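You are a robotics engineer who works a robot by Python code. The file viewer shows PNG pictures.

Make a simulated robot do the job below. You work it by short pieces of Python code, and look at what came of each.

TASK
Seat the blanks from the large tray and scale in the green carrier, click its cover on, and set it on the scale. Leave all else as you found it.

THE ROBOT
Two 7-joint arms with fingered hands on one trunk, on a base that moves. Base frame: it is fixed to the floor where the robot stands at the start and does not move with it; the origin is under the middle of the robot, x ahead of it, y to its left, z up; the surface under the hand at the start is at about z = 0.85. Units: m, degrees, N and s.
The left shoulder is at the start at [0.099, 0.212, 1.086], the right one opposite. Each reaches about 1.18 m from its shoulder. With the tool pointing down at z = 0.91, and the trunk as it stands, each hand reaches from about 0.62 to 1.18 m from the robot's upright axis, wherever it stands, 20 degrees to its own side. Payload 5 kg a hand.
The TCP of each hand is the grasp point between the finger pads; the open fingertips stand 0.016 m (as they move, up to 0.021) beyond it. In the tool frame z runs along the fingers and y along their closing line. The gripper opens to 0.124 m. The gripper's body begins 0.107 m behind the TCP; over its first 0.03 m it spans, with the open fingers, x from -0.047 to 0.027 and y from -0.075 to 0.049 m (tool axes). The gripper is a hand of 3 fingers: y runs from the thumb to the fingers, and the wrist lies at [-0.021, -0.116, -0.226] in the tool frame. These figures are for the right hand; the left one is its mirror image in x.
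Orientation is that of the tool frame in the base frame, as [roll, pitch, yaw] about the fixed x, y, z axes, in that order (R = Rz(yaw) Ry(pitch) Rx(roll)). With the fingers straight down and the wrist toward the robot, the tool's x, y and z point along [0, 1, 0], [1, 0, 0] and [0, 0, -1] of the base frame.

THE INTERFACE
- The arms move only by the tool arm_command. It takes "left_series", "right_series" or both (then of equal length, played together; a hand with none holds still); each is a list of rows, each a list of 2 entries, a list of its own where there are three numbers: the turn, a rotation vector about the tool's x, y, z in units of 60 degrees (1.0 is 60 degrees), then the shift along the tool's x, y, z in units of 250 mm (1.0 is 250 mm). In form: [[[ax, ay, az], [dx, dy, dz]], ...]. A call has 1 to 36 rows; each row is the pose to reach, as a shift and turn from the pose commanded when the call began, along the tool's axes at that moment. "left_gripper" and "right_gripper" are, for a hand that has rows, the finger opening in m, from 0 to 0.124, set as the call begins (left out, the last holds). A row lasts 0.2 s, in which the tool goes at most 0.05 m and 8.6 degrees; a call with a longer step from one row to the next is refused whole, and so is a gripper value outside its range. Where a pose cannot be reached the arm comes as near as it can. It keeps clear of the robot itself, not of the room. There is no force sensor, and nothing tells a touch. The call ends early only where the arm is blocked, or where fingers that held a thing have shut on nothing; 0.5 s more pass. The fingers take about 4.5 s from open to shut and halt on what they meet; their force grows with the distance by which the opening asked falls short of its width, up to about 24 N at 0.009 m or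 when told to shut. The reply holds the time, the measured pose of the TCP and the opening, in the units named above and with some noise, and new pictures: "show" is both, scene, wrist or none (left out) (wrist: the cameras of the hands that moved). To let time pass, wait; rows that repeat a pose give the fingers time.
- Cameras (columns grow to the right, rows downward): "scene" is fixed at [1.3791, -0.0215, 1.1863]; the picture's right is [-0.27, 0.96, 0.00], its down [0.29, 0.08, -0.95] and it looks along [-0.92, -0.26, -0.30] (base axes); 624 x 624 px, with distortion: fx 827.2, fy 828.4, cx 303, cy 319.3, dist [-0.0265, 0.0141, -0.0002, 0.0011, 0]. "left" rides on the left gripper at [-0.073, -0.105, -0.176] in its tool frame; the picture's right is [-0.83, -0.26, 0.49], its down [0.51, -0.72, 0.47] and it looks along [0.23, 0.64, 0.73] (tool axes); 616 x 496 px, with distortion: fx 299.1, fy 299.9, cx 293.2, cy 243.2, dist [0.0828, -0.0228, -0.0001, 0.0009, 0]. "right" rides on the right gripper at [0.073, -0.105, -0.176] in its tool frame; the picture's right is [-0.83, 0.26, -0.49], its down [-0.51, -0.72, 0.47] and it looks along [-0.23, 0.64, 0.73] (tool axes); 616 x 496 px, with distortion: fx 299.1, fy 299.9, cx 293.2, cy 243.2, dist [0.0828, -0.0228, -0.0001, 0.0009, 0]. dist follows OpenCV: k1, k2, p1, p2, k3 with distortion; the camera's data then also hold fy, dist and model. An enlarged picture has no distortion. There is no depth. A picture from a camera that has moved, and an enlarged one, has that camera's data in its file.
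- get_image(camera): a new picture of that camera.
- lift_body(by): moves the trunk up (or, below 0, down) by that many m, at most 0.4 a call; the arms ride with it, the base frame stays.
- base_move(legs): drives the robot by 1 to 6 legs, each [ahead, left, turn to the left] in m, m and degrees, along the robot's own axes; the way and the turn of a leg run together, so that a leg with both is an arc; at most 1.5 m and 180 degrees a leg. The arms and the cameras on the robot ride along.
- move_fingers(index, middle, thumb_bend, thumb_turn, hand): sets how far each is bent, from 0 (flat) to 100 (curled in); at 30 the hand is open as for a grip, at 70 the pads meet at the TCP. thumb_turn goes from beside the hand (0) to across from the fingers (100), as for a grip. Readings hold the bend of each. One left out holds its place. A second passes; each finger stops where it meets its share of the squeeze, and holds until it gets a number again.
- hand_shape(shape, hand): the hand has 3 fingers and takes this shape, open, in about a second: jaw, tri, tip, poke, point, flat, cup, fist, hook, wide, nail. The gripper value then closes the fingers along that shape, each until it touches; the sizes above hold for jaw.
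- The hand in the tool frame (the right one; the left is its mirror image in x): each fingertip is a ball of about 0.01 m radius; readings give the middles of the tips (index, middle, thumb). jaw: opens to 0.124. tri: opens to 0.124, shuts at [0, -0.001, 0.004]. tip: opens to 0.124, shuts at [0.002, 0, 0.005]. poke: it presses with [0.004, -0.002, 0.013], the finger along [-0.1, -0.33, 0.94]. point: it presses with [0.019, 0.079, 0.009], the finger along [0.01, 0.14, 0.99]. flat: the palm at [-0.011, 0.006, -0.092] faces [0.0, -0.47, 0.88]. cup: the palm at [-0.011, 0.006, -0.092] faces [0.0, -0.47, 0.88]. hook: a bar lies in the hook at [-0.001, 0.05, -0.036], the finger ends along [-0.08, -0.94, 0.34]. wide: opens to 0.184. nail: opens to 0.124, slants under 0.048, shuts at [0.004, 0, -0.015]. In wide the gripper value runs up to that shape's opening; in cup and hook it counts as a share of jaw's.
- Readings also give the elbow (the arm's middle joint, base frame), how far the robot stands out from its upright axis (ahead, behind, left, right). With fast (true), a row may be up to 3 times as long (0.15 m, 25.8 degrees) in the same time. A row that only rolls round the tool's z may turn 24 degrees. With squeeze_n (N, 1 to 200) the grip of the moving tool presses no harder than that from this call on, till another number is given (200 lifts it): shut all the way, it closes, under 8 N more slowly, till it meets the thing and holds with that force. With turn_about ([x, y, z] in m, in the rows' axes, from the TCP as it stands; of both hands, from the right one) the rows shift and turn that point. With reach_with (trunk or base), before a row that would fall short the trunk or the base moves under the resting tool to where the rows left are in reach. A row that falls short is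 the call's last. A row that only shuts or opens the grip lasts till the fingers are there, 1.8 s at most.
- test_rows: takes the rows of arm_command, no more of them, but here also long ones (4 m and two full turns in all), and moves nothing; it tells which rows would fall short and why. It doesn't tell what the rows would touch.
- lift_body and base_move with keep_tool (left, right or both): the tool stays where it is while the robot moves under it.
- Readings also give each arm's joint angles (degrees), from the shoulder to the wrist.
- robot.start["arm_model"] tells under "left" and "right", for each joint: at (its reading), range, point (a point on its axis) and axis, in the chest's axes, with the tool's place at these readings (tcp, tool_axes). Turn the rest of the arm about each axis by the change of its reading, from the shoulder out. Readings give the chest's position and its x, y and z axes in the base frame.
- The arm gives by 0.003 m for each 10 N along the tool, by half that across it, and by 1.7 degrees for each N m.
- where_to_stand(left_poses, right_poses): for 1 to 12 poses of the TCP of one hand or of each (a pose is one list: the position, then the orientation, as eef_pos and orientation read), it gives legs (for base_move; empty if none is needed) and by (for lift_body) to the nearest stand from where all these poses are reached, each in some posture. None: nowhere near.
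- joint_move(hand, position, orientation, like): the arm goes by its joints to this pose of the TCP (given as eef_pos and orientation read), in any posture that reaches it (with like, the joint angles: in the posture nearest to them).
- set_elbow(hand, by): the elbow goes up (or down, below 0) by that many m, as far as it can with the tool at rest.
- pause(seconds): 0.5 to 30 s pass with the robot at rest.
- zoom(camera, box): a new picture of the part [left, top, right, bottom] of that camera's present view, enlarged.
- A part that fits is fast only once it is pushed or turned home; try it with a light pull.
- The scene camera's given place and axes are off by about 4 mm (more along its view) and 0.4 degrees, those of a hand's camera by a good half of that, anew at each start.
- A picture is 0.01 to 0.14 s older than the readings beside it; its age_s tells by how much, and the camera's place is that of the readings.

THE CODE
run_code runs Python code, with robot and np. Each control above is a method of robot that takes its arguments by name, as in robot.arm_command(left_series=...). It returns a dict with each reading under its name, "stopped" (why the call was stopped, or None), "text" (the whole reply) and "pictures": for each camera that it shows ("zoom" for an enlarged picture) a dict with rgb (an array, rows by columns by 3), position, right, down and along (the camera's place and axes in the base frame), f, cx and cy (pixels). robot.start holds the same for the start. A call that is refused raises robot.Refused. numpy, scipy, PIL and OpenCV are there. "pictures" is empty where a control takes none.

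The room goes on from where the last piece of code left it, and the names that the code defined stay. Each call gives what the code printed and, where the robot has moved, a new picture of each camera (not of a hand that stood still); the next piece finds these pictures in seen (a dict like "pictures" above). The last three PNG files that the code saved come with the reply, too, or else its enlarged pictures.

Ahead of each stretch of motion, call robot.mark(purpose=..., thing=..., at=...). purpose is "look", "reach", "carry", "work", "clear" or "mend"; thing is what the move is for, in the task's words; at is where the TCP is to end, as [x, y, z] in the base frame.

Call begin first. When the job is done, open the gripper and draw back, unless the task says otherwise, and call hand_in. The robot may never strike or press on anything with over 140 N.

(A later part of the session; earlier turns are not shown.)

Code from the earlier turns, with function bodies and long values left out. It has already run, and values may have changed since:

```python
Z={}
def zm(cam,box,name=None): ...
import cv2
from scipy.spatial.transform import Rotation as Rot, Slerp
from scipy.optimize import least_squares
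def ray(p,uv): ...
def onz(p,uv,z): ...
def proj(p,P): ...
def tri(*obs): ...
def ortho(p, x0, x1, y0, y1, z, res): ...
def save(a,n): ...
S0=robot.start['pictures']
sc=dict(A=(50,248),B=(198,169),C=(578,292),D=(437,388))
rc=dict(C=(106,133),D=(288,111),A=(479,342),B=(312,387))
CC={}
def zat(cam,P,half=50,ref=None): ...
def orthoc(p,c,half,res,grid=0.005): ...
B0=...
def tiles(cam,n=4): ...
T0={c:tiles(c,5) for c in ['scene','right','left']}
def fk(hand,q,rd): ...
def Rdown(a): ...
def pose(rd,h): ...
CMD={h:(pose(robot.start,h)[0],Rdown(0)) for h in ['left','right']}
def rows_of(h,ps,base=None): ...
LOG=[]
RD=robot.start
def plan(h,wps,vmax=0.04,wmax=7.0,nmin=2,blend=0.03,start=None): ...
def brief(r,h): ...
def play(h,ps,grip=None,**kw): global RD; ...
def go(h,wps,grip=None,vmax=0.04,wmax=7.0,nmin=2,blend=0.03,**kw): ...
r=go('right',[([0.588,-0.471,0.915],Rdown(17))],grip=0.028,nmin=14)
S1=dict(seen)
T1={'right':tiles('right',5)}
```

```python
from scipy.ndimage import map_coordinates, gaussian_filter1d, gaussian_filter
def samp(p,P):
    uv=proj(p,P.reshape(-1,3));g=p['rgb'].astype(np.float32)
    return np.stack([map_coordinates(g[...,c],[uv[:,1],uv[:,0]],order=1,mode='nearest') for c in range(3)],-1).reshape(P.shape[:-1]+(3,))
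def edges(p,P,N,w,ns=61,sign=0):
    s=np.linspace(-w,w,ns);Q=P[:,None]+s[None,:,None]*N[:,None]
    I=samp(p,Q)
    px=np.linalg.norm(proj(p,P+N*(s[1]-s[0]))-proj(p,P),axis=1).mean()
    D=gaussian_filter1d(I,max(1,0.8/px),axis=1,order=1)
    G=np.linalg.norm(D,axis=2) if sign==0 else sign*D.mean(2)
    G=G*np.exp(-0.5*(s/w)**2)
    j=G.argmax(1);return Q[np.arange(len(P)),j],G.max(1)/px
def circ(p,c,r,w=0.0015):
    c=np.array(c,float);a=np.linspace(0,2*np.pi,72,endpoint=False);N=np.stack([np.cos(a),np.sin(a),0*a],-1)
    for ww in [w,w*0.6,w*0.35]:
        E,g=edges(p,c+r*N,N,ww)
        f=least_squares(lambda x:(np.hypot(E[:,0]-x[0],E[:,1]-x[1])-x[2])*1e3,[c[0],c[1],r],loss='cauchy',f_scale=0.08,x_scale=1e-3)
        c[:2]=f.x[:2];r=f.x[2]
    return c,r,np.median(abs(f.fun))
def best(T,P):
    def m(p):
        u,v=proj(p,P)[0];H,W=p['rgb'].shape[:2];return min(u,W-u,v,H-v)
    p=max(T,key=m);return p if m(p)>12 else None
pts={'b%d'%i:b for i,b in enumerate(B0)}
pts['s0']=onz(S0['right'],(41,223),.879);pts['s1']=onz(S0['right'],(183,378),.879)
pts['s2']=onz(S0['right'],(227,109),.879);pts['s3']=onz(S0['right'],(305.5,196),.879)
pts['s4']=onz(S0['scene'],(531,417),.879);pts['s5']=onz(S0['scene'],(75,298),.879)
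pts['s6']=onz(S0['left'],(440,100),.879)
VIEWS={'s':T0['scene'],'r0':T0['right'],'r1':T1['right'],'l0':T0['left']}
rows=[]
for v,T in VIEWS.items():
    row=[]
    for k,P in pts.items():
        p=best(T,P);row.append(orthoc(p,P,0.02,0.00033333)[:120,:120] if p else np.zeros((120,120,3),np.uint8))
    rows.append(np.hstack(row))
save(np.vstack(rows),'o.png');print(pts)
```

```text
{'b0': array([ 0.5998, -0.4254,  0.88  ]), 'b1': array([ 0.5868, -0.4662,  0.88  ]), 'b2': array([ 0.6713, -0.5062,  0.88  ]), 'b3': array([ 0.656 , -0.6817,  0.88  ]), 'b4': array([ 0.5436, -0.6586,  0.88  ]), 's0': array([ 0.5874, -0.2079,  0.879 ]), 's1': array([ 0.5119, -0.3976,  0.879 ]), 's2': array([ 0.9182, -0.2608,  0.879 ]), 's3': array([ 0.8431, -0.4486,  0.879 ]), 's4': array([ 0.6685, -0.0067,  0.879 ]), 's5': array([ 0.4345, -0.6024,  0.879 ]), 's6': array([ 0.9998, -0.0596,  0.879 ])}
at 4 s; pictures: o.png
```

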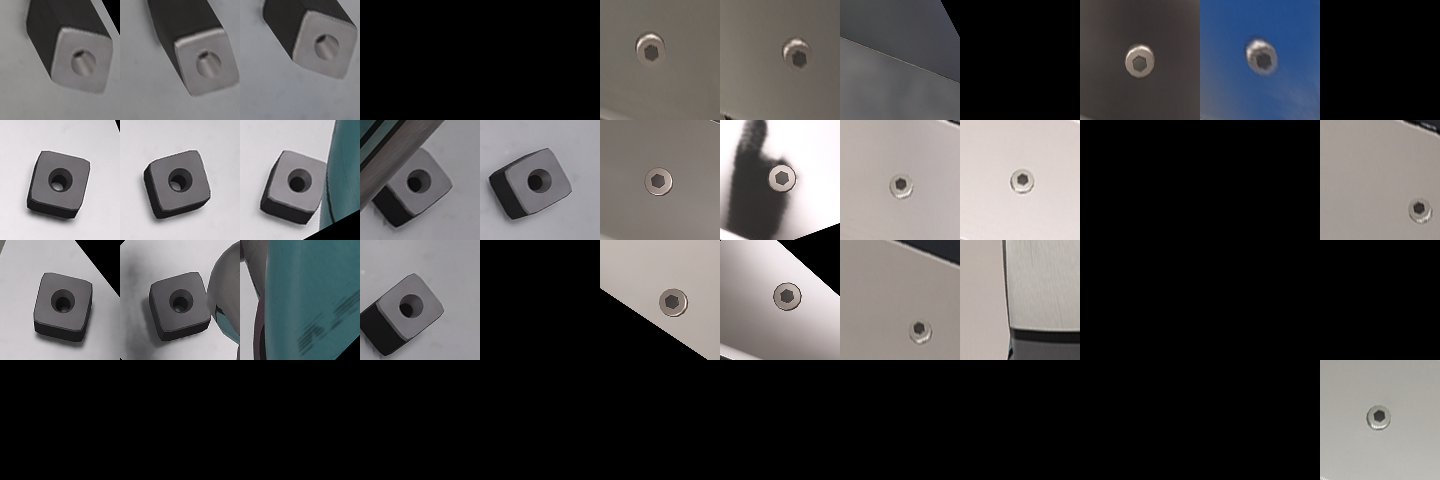

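```python
OBS=[]  # (view, point, normalized xy in the camera, sigma)
VP={'s':('scene',S0['scene']),'r0':('right',S0['right']),'r1':('right',S1['right']),'l0':('left',S0['left'])}
def nrm(p,P):
    Q=np.array(P)-p['position'];return np.array([Q@p['right'],Q@p['down']])/(Q@p['along'])
def addobs(v,k,p,P,sig):
    global OBS
    OBS=[o for o in OBS if (o[0],o[1])!=(v,k)];OBS.append((v,k,nrm(p,P),sig))
def adduv(v,k,p,uv,sig):
    o,d=ray(p,uv);addobs(v,k,p,o+d,sig)
init={'s':dict(b0=(83,62),b1=(209,65),b2=(327,46),s0=(651,51),s1=(798,57),s4=(1139,63),s5=(1263,61)),
'r0':dict(b0=(61,179),b1=(181,179),b2=(300,181),b3=(419,181),b4=(540,180),s0=(658,181),s1=(782,178),s2=(901,184),s3=(1022,179),s6=(1419,208)),
'r1':dict(b0=(63,301),b1=(181,301),b3=(411,306),s0=(672,301),s1=(787,296),s2=(919,328)),'l0':dict(s6=(1379,415))}
for v,d in init.items():
    for k,(u,w) in d.items():
        P=pts[k]+np.array([0.02-(w%120)/3000,0.02-(u%120)/3000,0]);p=best(VIEWS[v],P)
        c,rr,e=circ(p,P,0.004 if k[0]=='b' else 0.0023,0.001 if k[0]=='b' else 0.0008)
        print(v,k,c,round(rr*1e3,2),round(e,2),np.round((c-P)[:2]*1e3,1))
        addobs(v,k,p,c,(0.00015 if v=='s' else 0.0003)*(1 if k[0]=='b' else 1.4))
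def fitline(p,A,B,w,t0=0.1,t1=0.9,sign=0):
    d=(B-A)/np.linalg.norm(B-A);n=np.array([-d[1],d[0],0])
    t=np.linspace(t0,t1,50);P=A+t[:,None]*(B-A)
    uv=proj(p,P);H,W=p['rgb'].shape[:2];ok=(uv[:,0]>6)&(uv[:,1]>6)&(uv[:,0]<W-6)&(uv[:,1]<H-6)
    if ok.sum()<8: return None
    P=P[ok];t=t[ok]
    E,g=edges(p,P,np.tile(n,(len(P),1)),w,sign=sign);o=(E-P)@n*1e3
    f=least_squares(lambda x:x[0]+x[1]*t-o,[np.median(o),0],loss='cauchy',f_scale=0.08)
    return A+n*f.x[0]/1e3,B+n*(f.x.sum())/1e3,np.median(abs(f.fun))
def isect(l1,l2):
    s=np.linalg.solve(np.c_[(l1[1]-l1[0])[:2],-(l2[1]-l2[0])[:2]],(l2[0]-l1[0])[:2]);return l1[0]+s[0]*(l1[1]-l1[0])
for k in 'ABCD':
    adduv('s','c'+k,Z['s_car'],sc[k],0.0003);adduv('r0','c'+k,Z['r_car'],rc[k],0.0008);pts['c'+k]=CC[k].copy()
for k,uv in dict(A=(507,333),B=(240,292),D=(355,23)).items(): adduv('r1','c'+k,Z['r1_car'],uv,0.001)
def Rcam(p):
    M=np.c_[p['right'],p['down'],p['along']];U,_,Vt=np.linalg.svd(M);return U@Vt
CAL={c:np.zeros(6) for c in ['scene','right','left']};VN={}
def grp(k): return k[0] if k[0] in 'bsck' else k
EXTRA=[]
def BA(vs=0.0005,vr=0.05,verbose=True):
    keys=sorted({o[1] for o in OBS});G=sorted({grp(k) for k in keys});views=[v for v in VP if v!='s']
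    x0=np.r_[np.zeros(18+6*len(views)),np.ravel([pts[k][:2] for k in keys]),[np.mean([pts[k][2] for k in keys if grp(k)==g]) for g in G]]
    RC={v:Rcam(VP[v][1]) for v in VP}
    def un(x):
        cal={c:x[6*i:6*i+6] for i,c in enumerate(CAL)};vn={v:x[18+6*i:24+6*i] for i,v in enumerate(views)};n=18+6*len(views)
        P={k:np.r_[x[n+2*i:n+2*i+2],x[n+2*len(keys)+G.index(grp(k))]] for i,k in enumerate(keys)}
        return cal,vn,P
    def res(x):
        cal,vn,P=un(x);T={}
        for v,(c,p) in VP.items():
            e=cal[c]+vn.get(v,0);T[v]=(p['position']+RC[v]@e[:3],RC[v]@Rot.from_rotvec(e[3:]).as_matrix())
        r=[]
        for v,k,xy,s in OBS:
            Q=T[v][1].T@(P[k]-T[v][0]);r+=list((Q[:2]/Q[2]-xy)/s)
        r+=list(cal['scene']/np.r_[.003,.003,.006,[np.radians(.3)]*3])
        for c in ['right','left']: r+=list(cal[c]/np.r_[.0017,.0017,.003,[np.radians(.2)]*3])
        for v in views: r+=list(vn[v]/np.r_[[vs]*3,[np.radians(vr)]*3])
        for f in EXTRA: r+=list(f(T,P))
        return np.array(r)
    f=least_squares(res,x0,x_scale=1e-3,loss='soft_l1',f_scale=2.5);cal,vn,P=un(f.x)
    sd=np.sqrt(np.diag(np.linalg.pinv(f.jac.T@f.jac)));_,_,SP=un(sd)
    CAL.update(cal);VN.update(vn);pts.update(P)
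    if verbose:
        print('cost',f.cost,'n',len(OBS)*2)
        for c,e in {**cal,**vn}.items(): print(c,np.round(e[:3]*1e3,2),np.round(np.degrees(e[3:]),3))
        for k in keys: print(k,P[k],np.round(SP[k]*1e3,1))
        rr=f.fun[:2*len(OBS)].reshape(-1,2)
        print([(o[0],o[1],np.round(e,1)) for o,e in zip(OBS,rr) if abs(e).max()>2])
def cor(p,cam,v=None):
    e=CAL[cam]+VN.get(v,0);R=Rcam(p);R2=R@Rot.from_rotvec(e[3:]).as_matrix()
    q=dict(p);q.update(position=p['position']+R@e[:3],right=R2[:,0],down=R2[:,1],along=R2[:,2]);return q
BA(0.001,0.1)
```

```text
s b0 [ 0.5989 -0.4331  0.88  ] 4.26 0.0 [-0.3 -0. ]
s b1 [ 0.5853 -0.4757  0.88  ] 4.26 0.0 [0.1 0.2]
s b2 [ 0.6757 -0.515   0.88  ] 4.23 0.01 [-0.3  0.2]
s s0 [ 0.5901 -0.2049  0.879 ] 2.45 0.0 [-0.3  0.1]
s s1 [ 0.5126 -0.4038  0.879 ] 2.41 0.0 [-0.3 -0.2]
s s4 [ 0.6675 -0.0064  0.879 ] 2.51 0.01 [-0.1 -0. ]
s s5 [ 0.4342 -0.6035  0.879 ] 2.43 0.0 [ 0.1 -0.1]
r0 b0 [ 0.5999 -0.4254  0.88  ] 4.07 0.01 [-0.2  0.3]
r0 b1 [ 0.5869 -0.4662  0.88  ] 4.07 0.01 [-0.3  0.4]
r0 b2 [ 0.6712 -0.506   0.88  ] 4.02 0.0 [0.3 0.2]
r0 b3 [ 0.6558 -0.6813  0.88  ] 4.01 0.0 [0.  0.1]
r0 b4 [ 0.5434 -0.6583  0.88  ] 4.05 0.01 [-0.2  0.3]
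r0 s0 [ 0.5873 -0.2071  0.879 ] 2.27 0.04 [0.1 0.1]
r0 s1 [ 0.5126 -0.3981  0.879 ] 2.23 0.03 [0.1 0.2]
r0 s2 [ 0.9169 -0.261   0.879 ] 2.04 0.0 [0.  0.1]
r0 s3 [ 0.8434 -0.4493  0.879 ] 2.02 0.0 [-0. -0.]
r0 s6 [ 0.9906 -0.0725  0.879 ] 2.03 0.0 [0.1 0.1]
r1 b0 [ 0.5996 -0.4262  0.88  ] 4.02 0.01 [0.1 0.2]
r1 b1 [ 0.5866 -0.4665  0.88  ] 4.03 0.01 [0.1 0.1]
r1 b3 [ 0.6542 -0.6787  0.88  ] 3.99 0.02 [0.1 0. ]
r1 s0 [ 0.587  -0.2117  0.879 ] 2.26 0.05 [-0.1  0.2]
r1 s1 [ 0.5133 -0.3998  0.879 ] 2.2 0.05 [0.1 0.1]
r1 s2 [ 0.9089 -0.267   0.879 ] 2.03 0.0 [0.  0.1]
l0 s6 [ 1.0014 -0.0592  0.879 ] 1.96 0.0 [-0.1  0. ]
cost 14.514978568637707 n 70
scene [0.18 0.49 6.34] [-0.579  0.117  0.386]
right [ 0.21  0.07 -1.12] [ 0.22   0.219 -0.059]
left [-0.39  0.12  0.74] [-0.025 -0.053 -0.013]
r0 [-0.19 -0.54 -0.05] [ 0.01  -0.03   0.049]
r1 [ 0.27  0.57 -0.07] [ 0.041  0.084 -0.064]
l0 [-0.13  0.04  0.08] [-0.006 -0.013 -0.003]
b0 [ 0.605  -0.427   0.8741] [1.9 1.6 2. ]
b1 [ 0.5916 -0.4688  0.8741] [2.  1.7 2. ]
b2 [ 0.6783 -0.5097  0.8741] [2.  1.8 2. ]
b3 [ 0.6628 -0.6897  0.8741] [2.2 2.6 2. ]
b4 [ 0.5473 -0.6656  0.8741] [2.3 2.5 2. ]
cA [ 0.7389 -0.2085  0.8657] [1.9 1.5 2.1]
cB [ 0.6911 -0.1873  0.8657] [1.9 1.5 2.1]
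cC [ 0.7324 -0.0963  0.8657] [2.  1.7 2.1]
cD [ 0.7803 -0.1175  0.8657] [2.  1.6 2.1]
s0 [ 0.5929 -0.2027  0.8705] [1.9 1.6 2.1]
s1 [ 0.516  -0.3996  0.8705] [2.1 1.6 2.1]
s2 [ 0.935  -0.2579  0.8705] [2.4 1.5 2.1]
s3 [ 0.8589 -0.4526  0.8705] [2.3 1.8 2.1]
s4 [ 0.6696 -0.006   0.8705] [2.2 2.  2.1]
s5 [ 0.4382 -0.5968  0.8705] [2.8 2.4 2.1]
s6 [ 1.0114 -0.0621  0.8705] [2.8 1.8 2.1]
[]
at 4 s; pictures: none, as the robot has not moved
```

```python
def zdrop(p,P,uv):
    # height on the vertical through P that is seen at uv
    f=least_squares(lambda z:proj(p,[P[0],P[1],z[0]])[0]-uv,[P[2]]);return f.x[0],f.fun
p=cor(Z['s_car'],'scene')
print('step',zdrop(p,pts['cD'],(437,418)))
zs=zdrop(p,pts['cD'],(437,418))[0]
E=onz(p,(441,431),zs);print('flange corner',E,zdrop(p,E,(441,464)))
print(onz(p,(31,279),zs),onz(p,(596,325),zs))
p=cor(Z['s_b1'],'scene');E=onz(p,(429,367),0.8741);print('blank',zdrop(p,E,(431,411)))
E=onz(p,(180,302),0.8741);print('blank',zdrop(p,E,(182,348)))
E=onz(p,(500,457),0.8675);print('tray',zdrop(p,E,(505,575)))
def drawtips(p,P,R,tips,r=0.01,col=(255,255,0),im=None):
    im=p['rgb'].copy() if im is None else im
    for t in tips:
        X=P+R@np.array(t);d=X-p['position'];D=np.linalg.norm(d);d/=D
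        a=np.cross(d,[0,0,1]);a/=np.linalg.norm(a);b=np.cross(d,a)
        th=np.linspace(0,2*np.pi,50)[:,None]
        for uv in proj(p,np.vstack([X+r*(np.cos(th)*a+np.sin(th)*b),X])): cv2.circle(im,tuple(int(round(x)) for x in uv),1,col,-1)
    return im
P,R=pose(RD,'right');tips=np.array(RD['right_fingertips'])[[0,2]]
pr=cor(zat('right',P+R@tips.mean(0),55),'right','r1');ps_=cor(zat('scene',P+R@tips.mean(0),35),'scene')
Z['r1_t']=pr;Z['s1_t']=ps_
a=drawtips(pr,P,R,tips);b=drawtips(ps_,P,R,tips)
P2,R2,_=fk('right',RD['right_joint angles'],RD)
a=drawtips(pr,P2,R2,tips,col=(255,0,0),im=a);b=drawtips(ps_,P2,R2,tips,col=(255,0,0),im=b)
def hcat(*ims):
    H=max(i.shape[0] for i in ims);return np.hstack([np.pad(i,((0,H-i.shape[0]),(0,0),(0,0))) for i in ims])
save(hcat(a,b),'o.png')
```

```text
step (np.float64(0.8590450059562306), array([-0.7682, -0.022 ]))
flange corner [ 0.7852 -0.1157  0.859 ] (np.float64(0.8517897464678525), array([-0.9611, -0.028 ]))
[ 0.7416 -0.212   0.859 ] [ 0.7324 -0.0922  0.859 ]
blank (np.float64(0.8675865146369101), array([ 1.2374, -0.0912]))
blank (np.float64(0.8671259888359976), array([ 1.9563, -0.1689]))
tray (np.float64(0.8501721855593285), array([ 3.289 , -0.2315]))
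at 4 s; pictures: o.png
```

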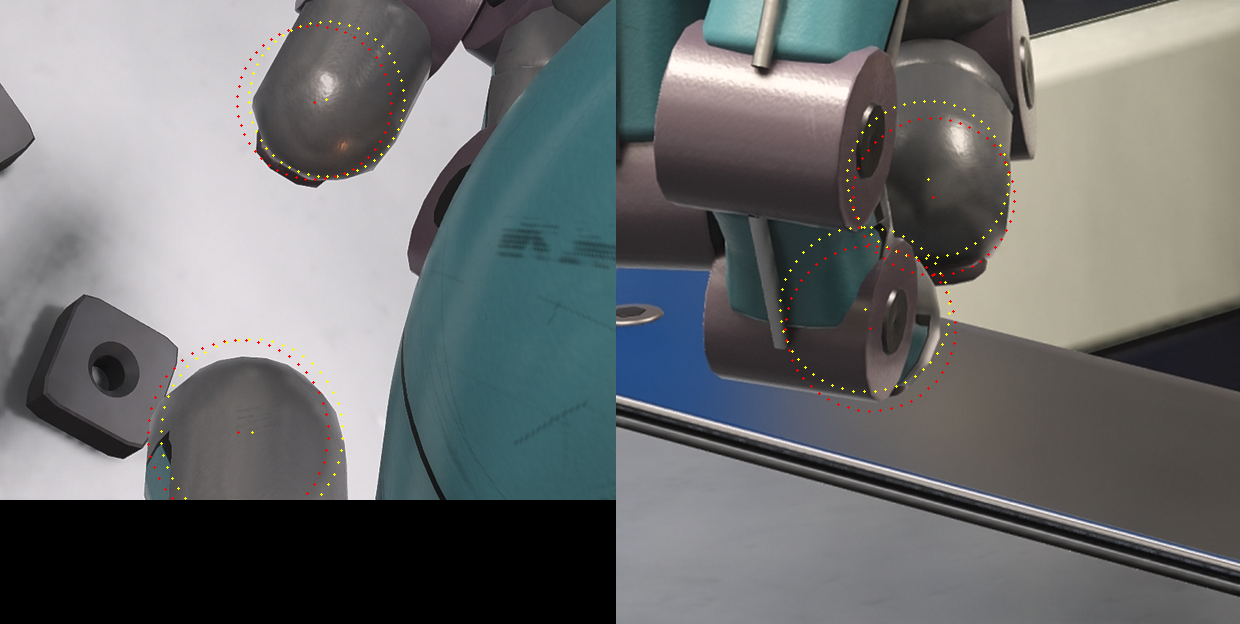

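```python
def u2(a): return np.array([np.cos(np.radians(a)),np.sin(np.radians(a)),0])
def blankfit(p,c,a,half=0.0088,pr=True):
    c,r,e=circ(p,c,0.0041,0.0015)
    for it in range(2):
        out=[]
        for k in range(4):
            n=u2(a+90*k);t=u2(a+90*k+90)
            l=fitline(p,c+n*half-t*0.0055,c+n*half+t*0.0055,0.0012,0,1)
            if l is None: continue
            d=l[1]-l[0];out.append(((np.degrees(np.arctan2(d[1],d[0]))-a+45)%90-45,((l[0]+l[1])/2-c)@n*1e3,l[2]))
        out=np.array(out);a=a+np.median(out[:,0])
    if pr: print('c',c,'r',round(r*1e3,2),'ang',round(a,1),'dev',np.round(out[:,0],1),'half',np.round(out[:,1],2))
    return c,a,r
BANG={}
for i,a in enumerate([76,17,71,37,28]):
    BANG[i]=blankfit(cor(Z['r0_b%d'%i],'right','r0'),pts['b%d'%i],a)[1]
for i in [0,1]: blankfit(cor(Z['r1_a'],'right','r1'),pts['b%d'%i],BANG[i])
def carframe():
    c=np.mean([pts['c'+k] for k in 'ABCD'],0);d=pts['cC']+pts['cD']-pts['cA']-pts['cB']
    return c,np.degrees(np.arctan2(d[1],d[0]))
def orthof(p,c,a,hu,hv,res):
    # picture right = direction a, up = a+90
    U,V=np.meshgrid(np.arange(-hu,hu-1e-9,res),np.arange(hv,-hv+1e-9,-res))
    P=np.array(c)+U[...,None]*u2(a)+V[...,None]*u2(a+90)
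    uv=proj(p,P.reshape(-1,3)).astype(np.float32)
    return cv2.remap(p['rgb'],uv[:,0].reshape(U.shape),uv[:,1].reshape(U.shape),cv2.INTER_CUBIC)
cc,ca=carframe();print(cc,ca)
save(np.vstack([orthof(cor(Z['s_car'],'scene'),cc,ca,0.06,0.03,0.0001),orthof(cor(Z['r_car'],'right','r0'),cc,ca,0.06,0.03,0.0001)]),'o.png')
```

```text
c [ 0.6049 -0.4271  0.8741] r 4.18 ang 77.0 dev [-0.6  0.   0.1  0.1] half [9.65 8.8  9.1  8.95]
c [ 0.5916 -0.4689  0.8741] r 4.18 ang 15.7 dev [-0.1 -0.1  0.1 -0.1] half [9.02 8.82 8.8  8.99]
c [ 0.6782 -0.5099  0.8741] r 4.15 ang 71.5 dev [ 0.  -0.2  4.4 -0.2] half [8.87 8.88 8.64 8.79]
c [ 0.6627 -0.6898  0.8741] r 4.15 ang 38.6 dev [ 2.3 -0.   0.2 -0.2] half [8.35 8.86 9.14 8.77]
c [ 0.5472 -0.6656  0.8741] r 4.16 ang 28.6 dev [3.4 0.  0.1 0. ] half [8.99 9.56 9.09 8.77]
c [ 0.605  -0.4271  0.8741] r 4.18 ang 77.1 dev [ 0.1 -0.  -0.9 -0. ] half [9.07 8.81 8.83 8.9 ]
c [ 0.5916 -0.4688  0.8741] r 4.18 ang 15.7 dev [ 0.1 -0.1  0.2 -7.6] half [8.94 8.79 8.81 8.57]
[ 0.7356 -0.1524  0.8657] 65.5935877364834
at 4 s; pictures: o.png
```

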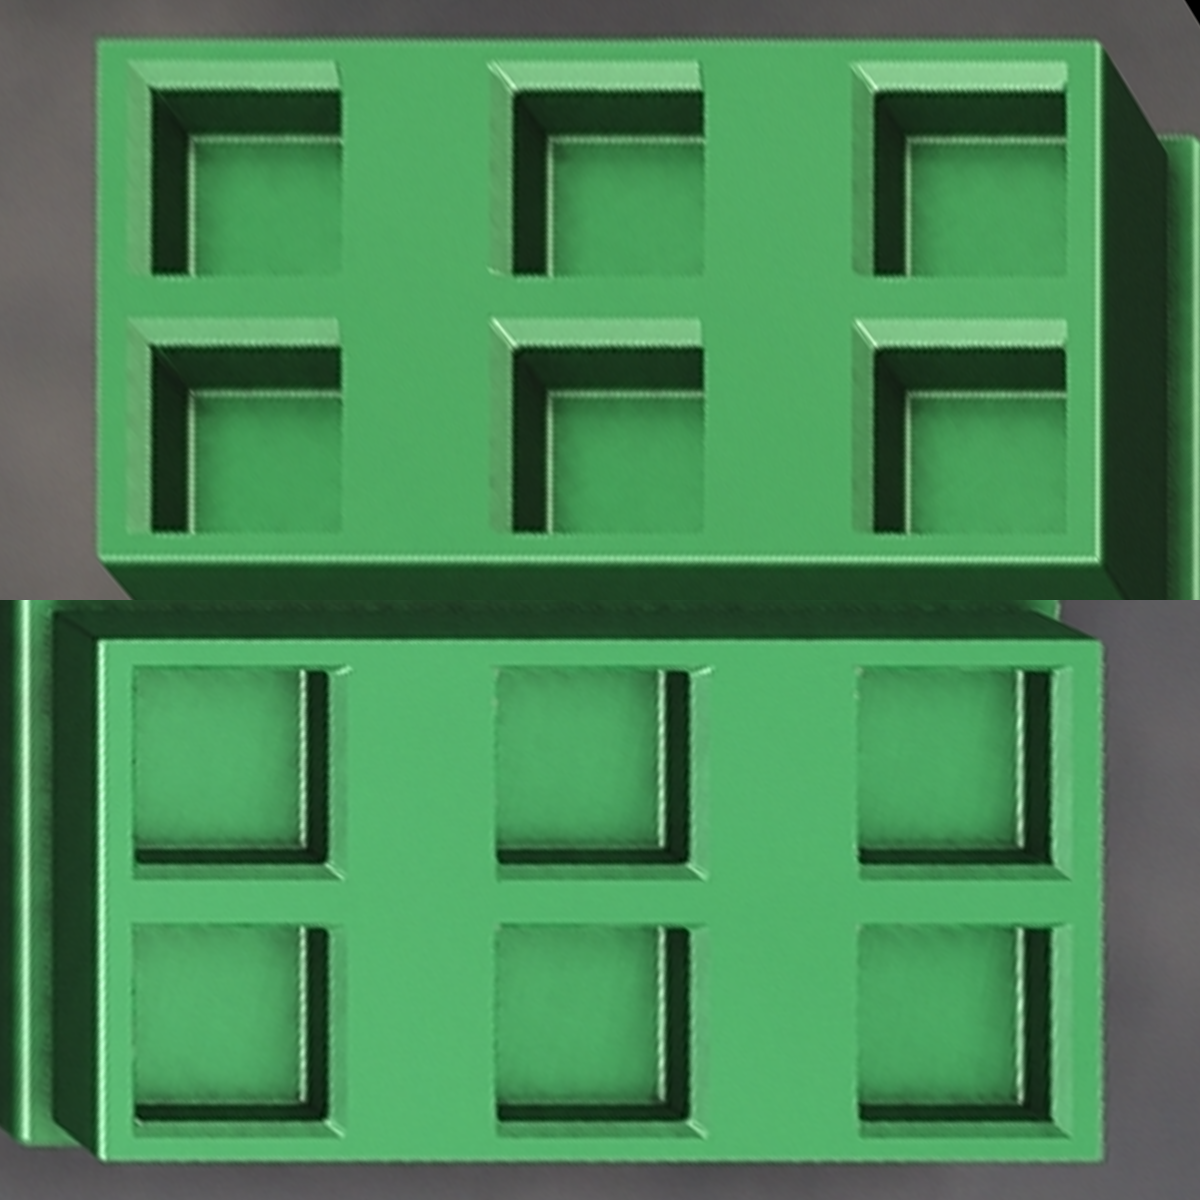

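```python
MID=np.array([0.0035,-0.0006,0])
R=Rdown(15.7);P=pts['b1']-R@MID+np.array([0.0003,-0.0004,0]);P[2]=0.8665
robot.mark(purpose='reach',thing='first blank on the large tray',at=list(map(float,P)))
r=go('right',[(P+[0,0,0.018],R),(P,R)],vmax=0.012,blend=0.01)
def look2(h='right',hr=55,hs=35,name=None):
    P,R=pose(RD,h);tips=np.array(RD[h+'_fingertips'])[[0,2]];M=P+R@tips.mean(0)-[0,0,0.005]
    pr=zat(h,M,hr);ps_=zat('scene',M,hs)
    if name: Z[name+'_r']=pr;Z[name+'_s']=ps_
    a=drawtips(cor(pr,h),P,R,tips);b=drawtips(cor(ps_,'scene'),P,R,tips)
    print('cam in tool',R.T@(pr['position']-P),'fk',fk(h,RD[h+'_joint angles'],RD)[0])
    save(hcat(a,b),'o.png');return pr,ps_
_=look2(name='g1')
```

```text
t 5.9 stop None | right [0.5928, -0.4722, 0.8673] [-179.9, -0.1, 105.9] grip 0.0289 bend [71.0, 93.0, 50.0, 100.0] 
  tips [[0.0042, 0.0234, -0.0141], [-0.0128, -0.0043, -0.0573], [0.0028, -0.0246, -0.017]] 
  q [56.3, 106.2, -29.8, 123.5, 89.1, -38.4, 14.9] elbow [0.0889, -0.6766, 1.2051] cmd [ 0.5934 -0.4725  0.8665] chest [0.0837, 0.0006, 1.0974]
cam in tool [ 0.0736 -0.104  -0.175 ] fk [ 0.5936 -0.4715  0.8654]
at 6 s; pictures: scene, right, o.png
```

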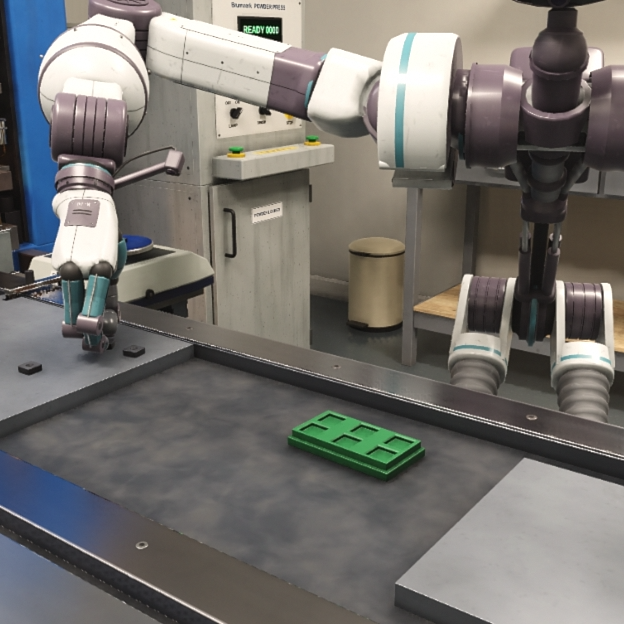

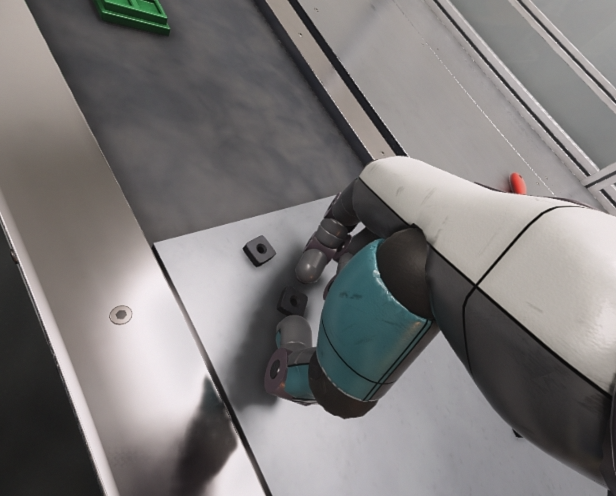

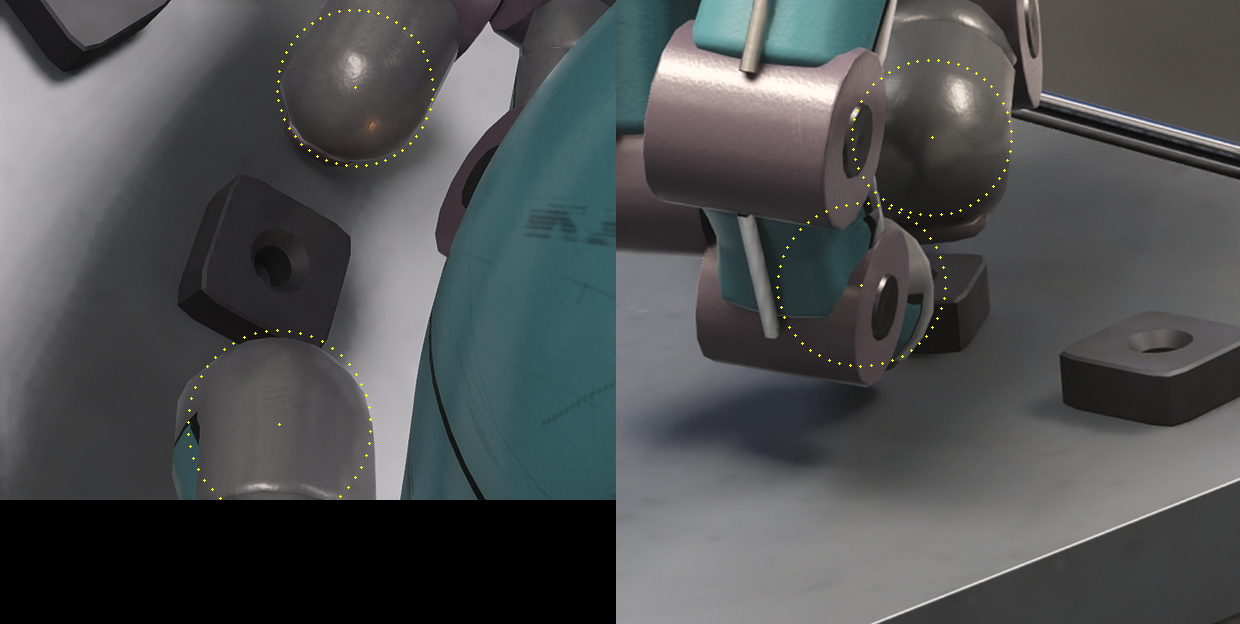

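```python
def addview(v,cam,keys,T=None,pr=True):
    ref=robot.get_image(camera=cam)['pictures'][cam];VP[v]=(cam,ref);out={}
    for k in keys:
        uv=proj(cor(ref,cam),pts[k])[0]
        if not(12<uv[0]<604 and 12<uv[1]<484): continue
        p=zat(cam,pts[k],50,ref=cor(ref,cam));q=cor(p,cam);out[k]=p
        r0=0.00417 if k[0] in 'bw' else 0.0023
        # coarse search, then fine fit
        a=np.linspace(0,2*np.pi,36,endpoint=False);N=np.stack([np.cos(a),np.sin(a),0*a],-1)
        g=np.arange(-0.004,0.00401,0.0002);C=np.array([[x,y,0] for x in g for y in g])+pts[k]
        D=samp(q,C[:,None]+N*(r0+0.00035)).mean(-1)-samp(q,C[:,None]+N*(r0-0.00035)).mean(-1)
        c=C[(np.sign(D)*np.sqrt(abs(D))).mean(1).argmax()]
        c,rr,e=circ(q,c,r0,0.0007)
        ok=abs(rr-r0)<0.0003 and e<0.1
        if pr: print(v,k,'off',np.round((c-pts[k])[:2]*1e3,2),'r',round(rr*1e3,2),'e',round(e,2),ok)
        if ok: adduv(v,k,p,proj(q,c)[0],0.0003 if k[0]=='b' else 0.00045)
    return out
addview('r2','right',['b0','b1','s1'])
P,R=CMD['right']
r=play('right',[(P-[0,0,0.0028],R),(P-[0,0,0.0045],R)])
r=play('right',[CMD['right']],grip=0,squeeze_n=5)
_=look2(name='g1b')
```

```text
r2 b0 off [-0.17  0.43] r 4.16 e 0.01 True
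r2 b1 off [-0.08  0.53] r 4.17 e 0.01 True
r2 s1 off [0.16 0.33] r 2.3 e 0.06 True
t 6.6 stop None | right [0.5928, -0.4722, 0.8637] [-179.9, -0.1, 105.9] grip 0.0289 bend [71.0, 93.0, 50.0, 100.0] 
  tips [[0.0042, 0.0234, -0.0141], [-0.0128, -0.0043, -0.0573], [0.0028, -0.0246, -0.017]] 
  q [56.2, 106.3, -30.3, 123.6, 88.7, -37.8, 15.1] elbow [0.0891, -0.6776, 1.2061] cmd [ 0.5934 -0.4725  0.862 ] chest [0.0837, 0.0006, 1.0974]
t 8.2 stop None | right [0.5919, -0.4731, 0.8631] [-179.9, -0.1, 105.9] grip 0.0116 bend [74.0, 96.0, 50.0, 100.0] 
  tips [[0.0053, 0.0137, -0.0141], [-0.0128, -0.0045, -0.0612], [0.0036, -0.0192, -0.0172]] 
  q [56.3, 106.3, -30.2, 123.6, 88.7, -37.9, 15.1] elbow [0.0891, -0.6776, 1.2061] cmd [ 0.5934 -0.4725  0.862 ] chest [0.0835, 0.0007, 1.0974]
cam in tool [ 0.0733 -0.104  -0.1781] fk [ 0.5931 -0.4719  0.8634]
at 8 s; pictures: scene, right, o.png
```

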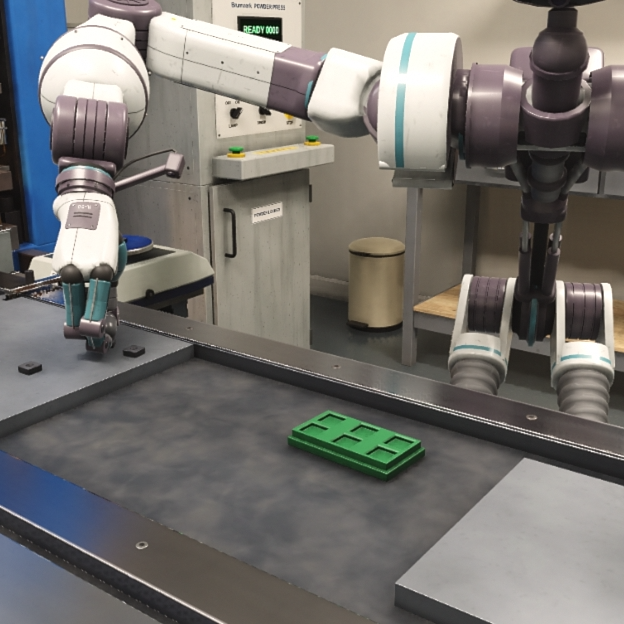

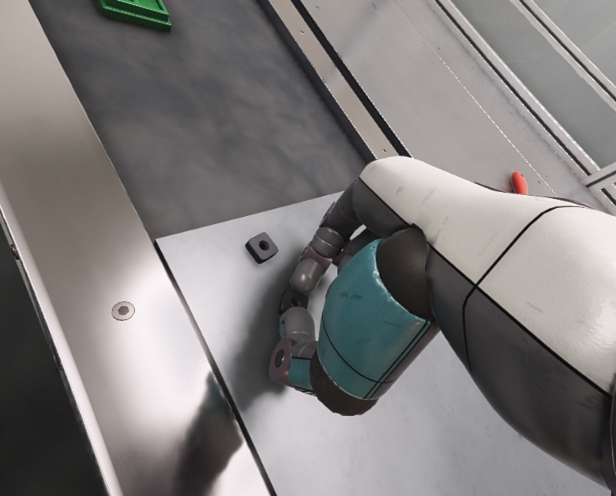

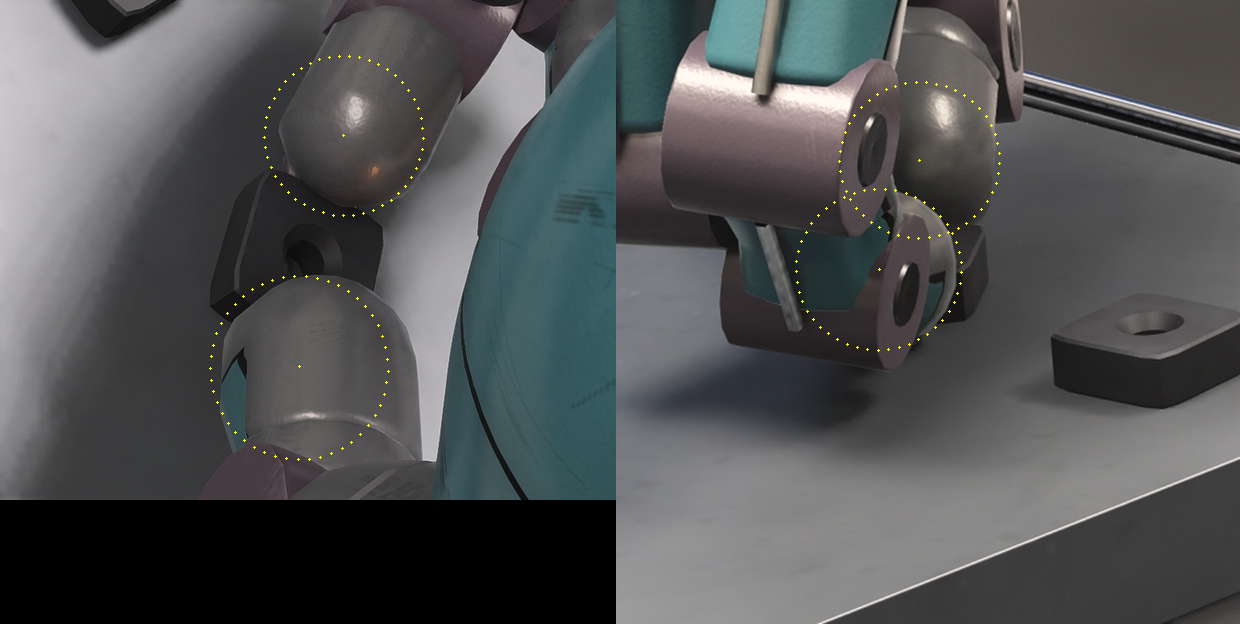

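```python
addview('r3','right',['b0','s1'])
print(VP['r1'][1]['position'],VP['r2'][1]['position'],VP['r3'][1]['position'])
def bright(im,g=0.6): return (255*(im/255.)**g).astype(np.uint8)
def big(im,s=2): return cv2.resize(im,None,fx=s,fy=s,interpolation=cv2.INTER_CUBIC)
save(hcat(big(bright(Z['g1b_r']['rgb'][60:400,170:470])),big(bright(Z['g1b_s']['rgb'][80:420,120:420]))),'o.png')
```

```text
r3 b0 off [ 1.83 -0.4 ] r 4.21 e 0.01 True
r3 s1 off [ 1.1  -0.06] r 2.33 e 0.06 True
[ 0.4656 -0.4309  1.0914] [ 0.473  -0.4301  1.0426] [ 0.4722 -0.4313  1.0415]
at 8 s; pictures: o.png
```

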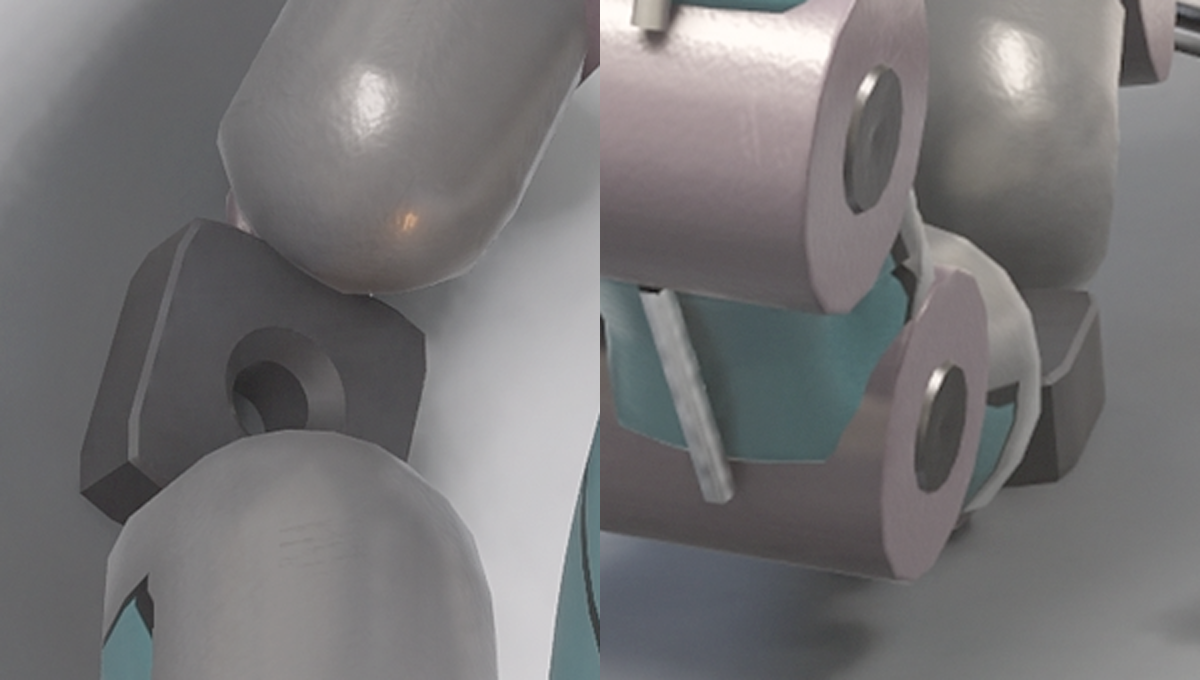

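```python
cc,ca=carframe()
def pocket(i,j): 
    cc,ca=carframe();return cc+u2(ca)*0.0362*i+u2(ca+90)*0.01285*j
robot.mark(purpose='carry',thing='first blank to the green carrier',at=list(map(float,pocket(1,-1))))
P,R=CMD['right']
r=play('right',[(P+[0,0,z],R) for z in [0.004,0.012,0.020,0.028,0.034]])
_=look2(name='g1c')
```

```text
t 9.6 stop None | right [0.5926, -0.4718, 0.8971] [-179.9, -0.1, 105.9] grip 0.0103 bend [74.0, 99.0, 50.0, 100.0] 
  tips [[0.006, 0.0142, -0.0147], [-0.0129, -0.0026, -0.0677], [0.0016, -0.0186, -0.0168]] 
  q [57.7, 107.5, -27.8, 123.4, 92.9, -40.6, 13.3] elbow [0.0814, -0.6725, 1.2168] cmd [ 0.5934 -0.4725  0.896 ] chest [0.0836, 0.0007, 1.0974]
cam in tool [ 0.0737 -0.1045 -0.1771] fk [ 0.5935 -0.4712  0.8961]
at 10 s; pictures: scene, right, o.png
```

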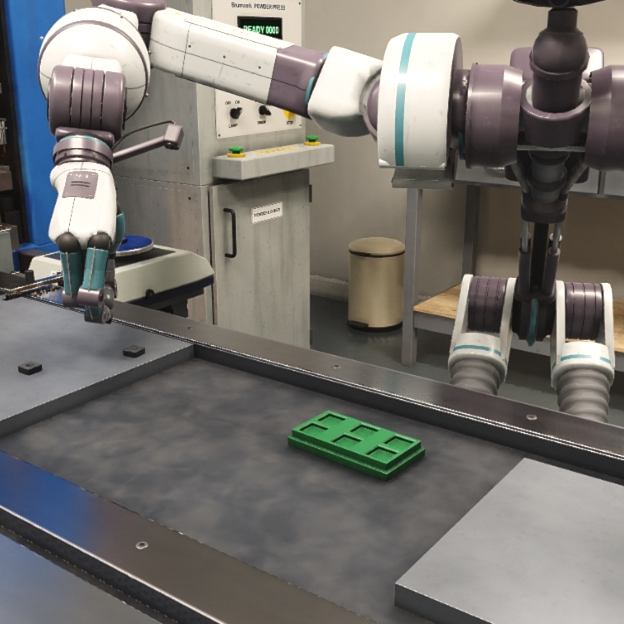

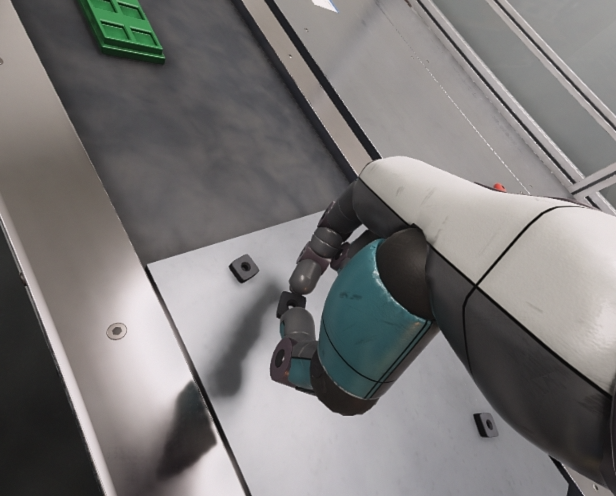

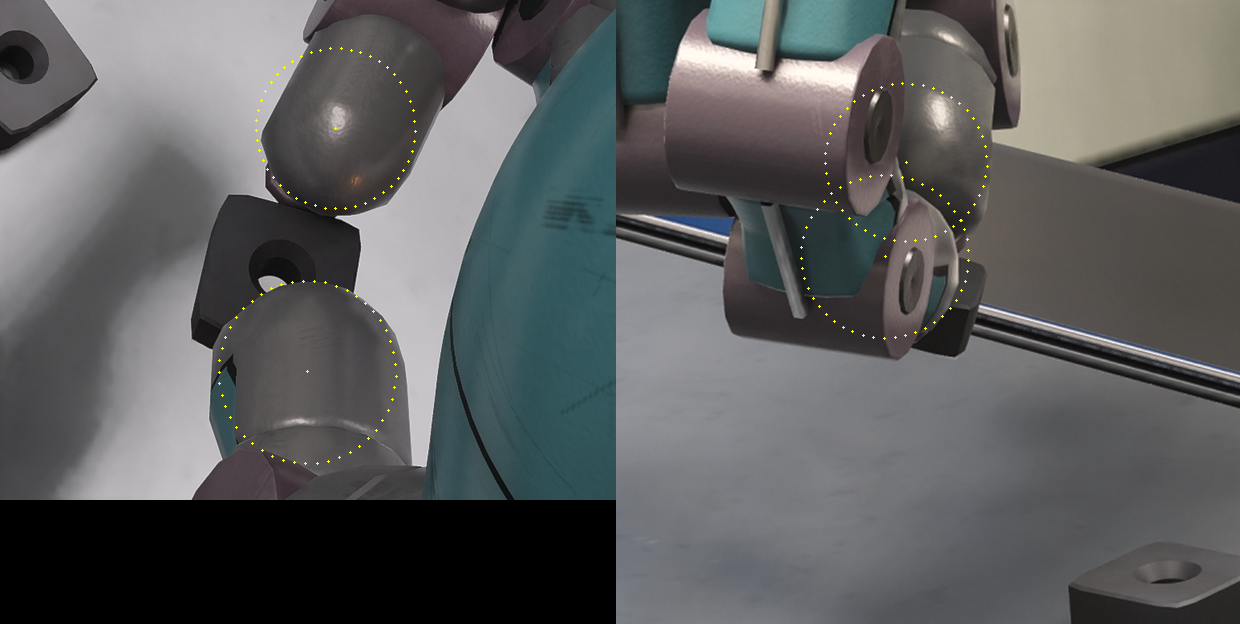

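```python
addview('r4','right',['b0','s1','b3'])
P,R=pose(RD,'right')
pr=zat('right',P+R@[0.003,-0.002,0],45);ps_=zat('scene',P+R@[0.003,-0.002,0],30)
Z['h1_r']=pr;Z['h1_s']=ps_
save(hcat(big(bright(pr['rgb'][80:420,150:470])),big(bright(ps_['rgb'][120:460,150:470]))),'o.png')
```

```text
r4 b0 off [0.56 0.15] r 4.21 e 0.01 True
r4 s1 off [0.25 0.48] r 2.32 e 0.06 True
r4 b3 off [ 0.31 -0.96] r 4.19 e 0.0 True
at 10 s; pictures: o.png
```

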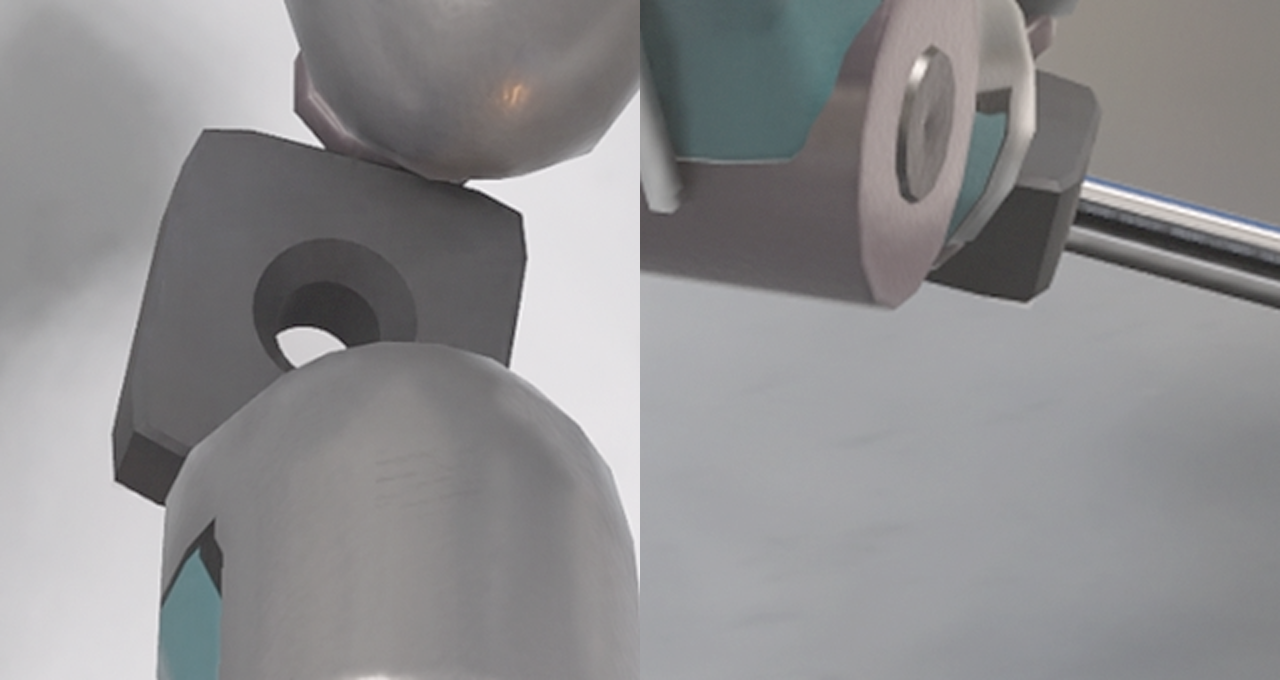

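```python
TH=0.0067;HB=0.00885
def blankmodel():
    # points, tangents, kind, outward normal (blank frame: origin top centre, z up)
    L=[]
    for a in np.linspace(0,360,36,endpoint=False): L.append((0.00417*u2(a),u2(a+90),'c',u2(a)))
    for k in range(4):
        n=u2(90*k);t=u2(90*k+90)
        for s in np.linspace(-0.0056,0.0056,12):
            L.append((n*HB+t*s+[0,0,-0.0002],t,'t',n));L.append((n*(HB+0.0001)+t*s+[0,0,-TH],t,'b',n))
    return [np.array([l[i] for l in L]) for i in range(4)]
BM=blankmodel()
def occl(p,X,occ):
    ok=np.ones(len(X),bool)
    for C,r in occ:
        d=X-p['position'];D=np.linalg.norm(d,axis=1);d=d/D[:,None];t=d@(C-p['position'])
        ok&=~((np.linalg.norm(p['position']+d*t[:,None]-C,axis=1)<r)&(t<D+0.002))
    return ok
def bvis(p,c,Rb,occ):
    X=c+BM[0]@Rb.T;N=BM[3]@Rb.T;v=p['position']-X;v/=np.linalg.norm(v,axis=1)[:,None]
    face=(N*v).sum(1)
    return ((BM[2]!='b')|(face>0.12))&occl(p,X,occ)
def bfit(ps,c,Rb,occ,ws=(0.0015,0.001,0.0007,0.0005,0.0004),prior=None):
    c=np.array(c,float)
    for w in ws:
        data=[]
        for p in ps:
            ok=bvis(p,c,Rb,occ);X=c+BM[0][ok]@Rb.T;T=BM[1][ok]@Rb.T
            uv=proj(p,X);t=proj(p,X+T*1e-4)-uv;t/=np.linalg.norm(t,axis=1)[:,None];n=np.c_[-t[:,1],t[:,0]]
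            k=p['f']/((c-p['position'])@p['along']);s=np.linspace(-w*k,w*k,41)
            Q=uv[:,None]+s[None,:,None]*n[:,None];g=np.log(p['rgb'].astype(np.float32).mean(2)+12)
            I=map_coordinates(gaussian_filter(g,0.7),[Q[...,1],Q[...,0]],order=1,mode='nearest')
            G=abs(np.gradient(I,s,axis=1));G2=np.sqrt(G)*np.exp(-0.5*(s/(w*k*0.8))**2)
            pk=np.zeros_like(G,bool);pk[:,1:-1]=(G[:,1:-1]>=G[:,:-2])&(G[:,1:-1]>=G[:,2:])
            j=(G2*pk).argmax(1);good=(G[np.arange(len(j)),j]>0.015)&(j>0)
            data.append((p,BM[0][ok][good],Q[np.arange(len(j)),j][good],n[good],k))
        def res(x):
            R=Rot.from_rotvec(x[3:]*0.1).as_matrix()@Rb
            r=[((proj(p,c+x[:3]*1e-3+M@R.T)-E)*n).sum(1)/k*1e3 for p,M,E,n,k in data]
            return np.concatenate(r+[x*0.02])
        f=least_squares(res,np.zeros(6),loss='cauchy',f_scale=w*300)
        c=c+f.x[:3]*1e-3;Rb=Rot.from_rotvec(f.x[3:]*0.1).as_matrix()@Rb
    return c,Rb,np.median(abs(f.fun))
def bdraw(p,c,Rb,occ,half=0.02,size=620):
    k=p['f']/((c-p['position'])@p['along']);u,v=proj(p,c-[0,0,0.003])[0];s=size/(2*half*k)
    M=np.array([[s,0,size/2-s*u],[0,s,size/2-s*v]]);im=cv2.warpAffine(bright(p['rgb']),M,(size,size),flags=cv2.INTER_CUBIC)
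    ok=bvis(p,c,Rb,occ)
    for uv,o in zip(proj(p,c+BM[0]@Rb.T),ok):
        q=M@np.r_[uv,1];cv2.circle(im,(int(round(q[0])),int(round(q[1]))),1,(255,255,0) if o else (0,120,255),-1)
    return im
def fingers(h='right',rd=None):
    rd=rd or RD;P,R=pose(rd,h);t=np.array(rd[h+'_fingertips']);out=[]
    for s in [0,0.006,0.012,0.02,0.028]:
        out+=[(P+R@(t[0]+s*np.array([0,.9,-.3])),0.0105),(P+R@(t[2]+s*np.array([0,-.8,-.6])),0.0112)]
    return out
BA(0.001,0.08,verbose=True)
ps=[cor(Z['h1_r'],'right','r4'),cor(Z['h1_s'],'scene')]
c0=onz(ps[0],(150+334/2,80+312/2),0.9035)
Rb0=Rot.from_euler('xyz',[-14,5,15],degrees=True).as_matrix()
occ=fingers()
c1,Rb1,e=bfit(ps[:1],c0,Rb0,occ);print(c1,Rot.from_matrix(Rb1).as_euler('xyz',degrees=True),e,'in tool',R.T@(c1-P))
save(hcat(*[bdraw(p,c1,Rb1,occ) for p in ps]),'o.png')
```

```text
cost 17.193179773085262 n 86
scene [0.09 0.23 7.08] [-0.576  0.121  0.378]
right [ 0.01 -0.01 -0.89] [ 0.243  0.225 -0.084]
left [-0.36  0.05  0.6 ] [-0.015 -0.048 -0.015]
r0 [-0.13 -0.75 -0.09] [-0.002 -0.022  0.07 ]
r1 [ 0.51  0.19 -0.19] [ 0.019  0.082 -0.041]
l0 [-0.12  0.02  0.07] [-0.002 -0.008 -0.002]
r2 [ 0.6  -0.16 -0.72] [-0.009  0.024  0.029]
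r3 [-0.99  0.43  0.42] [-0.    -0.027 -0.015]
r4 [-0.03  0.27  0.47] [ 0.027 -0.018 -0.054]
b0 [ 0.6052 -0.4268  0.8745] [1.8 1.5 1.9]
b1 [ 0.5918 -0.4685  0.8745] [1.9 1.6 1.9]
b2 [ 0.6784 -0.5094  0.8745] [1.9 1.7 1.9]
b3 [ 0.6629 -0.6892  0.8745] [2.1 2.3 1.9]
b4 [ 0.5475 -0.6651  0.8745] [2.1 2.2 1.9]
cA [ 0.7389 -0.2085  0.8662] [1.9 1.4 1.9]
cB [ 0.6912 -0.1874  0.8662] [1.8 1.5 1.9]
cC [ 0.7323 -0.0964  0.8662] [1.9 1.6 1.9]
cD [ 0.7802 -0.1176  0.8662] [1.9 1.6 1.9]
s0 [ 0.593  -0.2027  0.8709] [1.8 1.5 1.9]
s1 [ 0.5163 -0.3993  0.8709] [1.9 1.5 1.9]
s2 [ 0.9348 -0.2578  0.8709] [2.3 1.5 1.9]
s3 [ 0.8588 -0.4523  0.8709] [2.1 1.6 1.9]
s4 [ 0.6696 -0.0063  0.8709] [2.1 1.9 1.9]
s5 [ 0.4387 -0.5963  0.8709] [2.7 2.2 1.9]
s6 [ 1.0111 -0.0623  0.8709] [2.7 1.7 1.9]
[]
[ 0.5829 -0.4665  0.9121] [-20.3      1.2966  19.9011] 0.04040034895059712 in tool [ 0.0078 -0.0079 -0.015 ]
at 10 s; pictures: o.png
```

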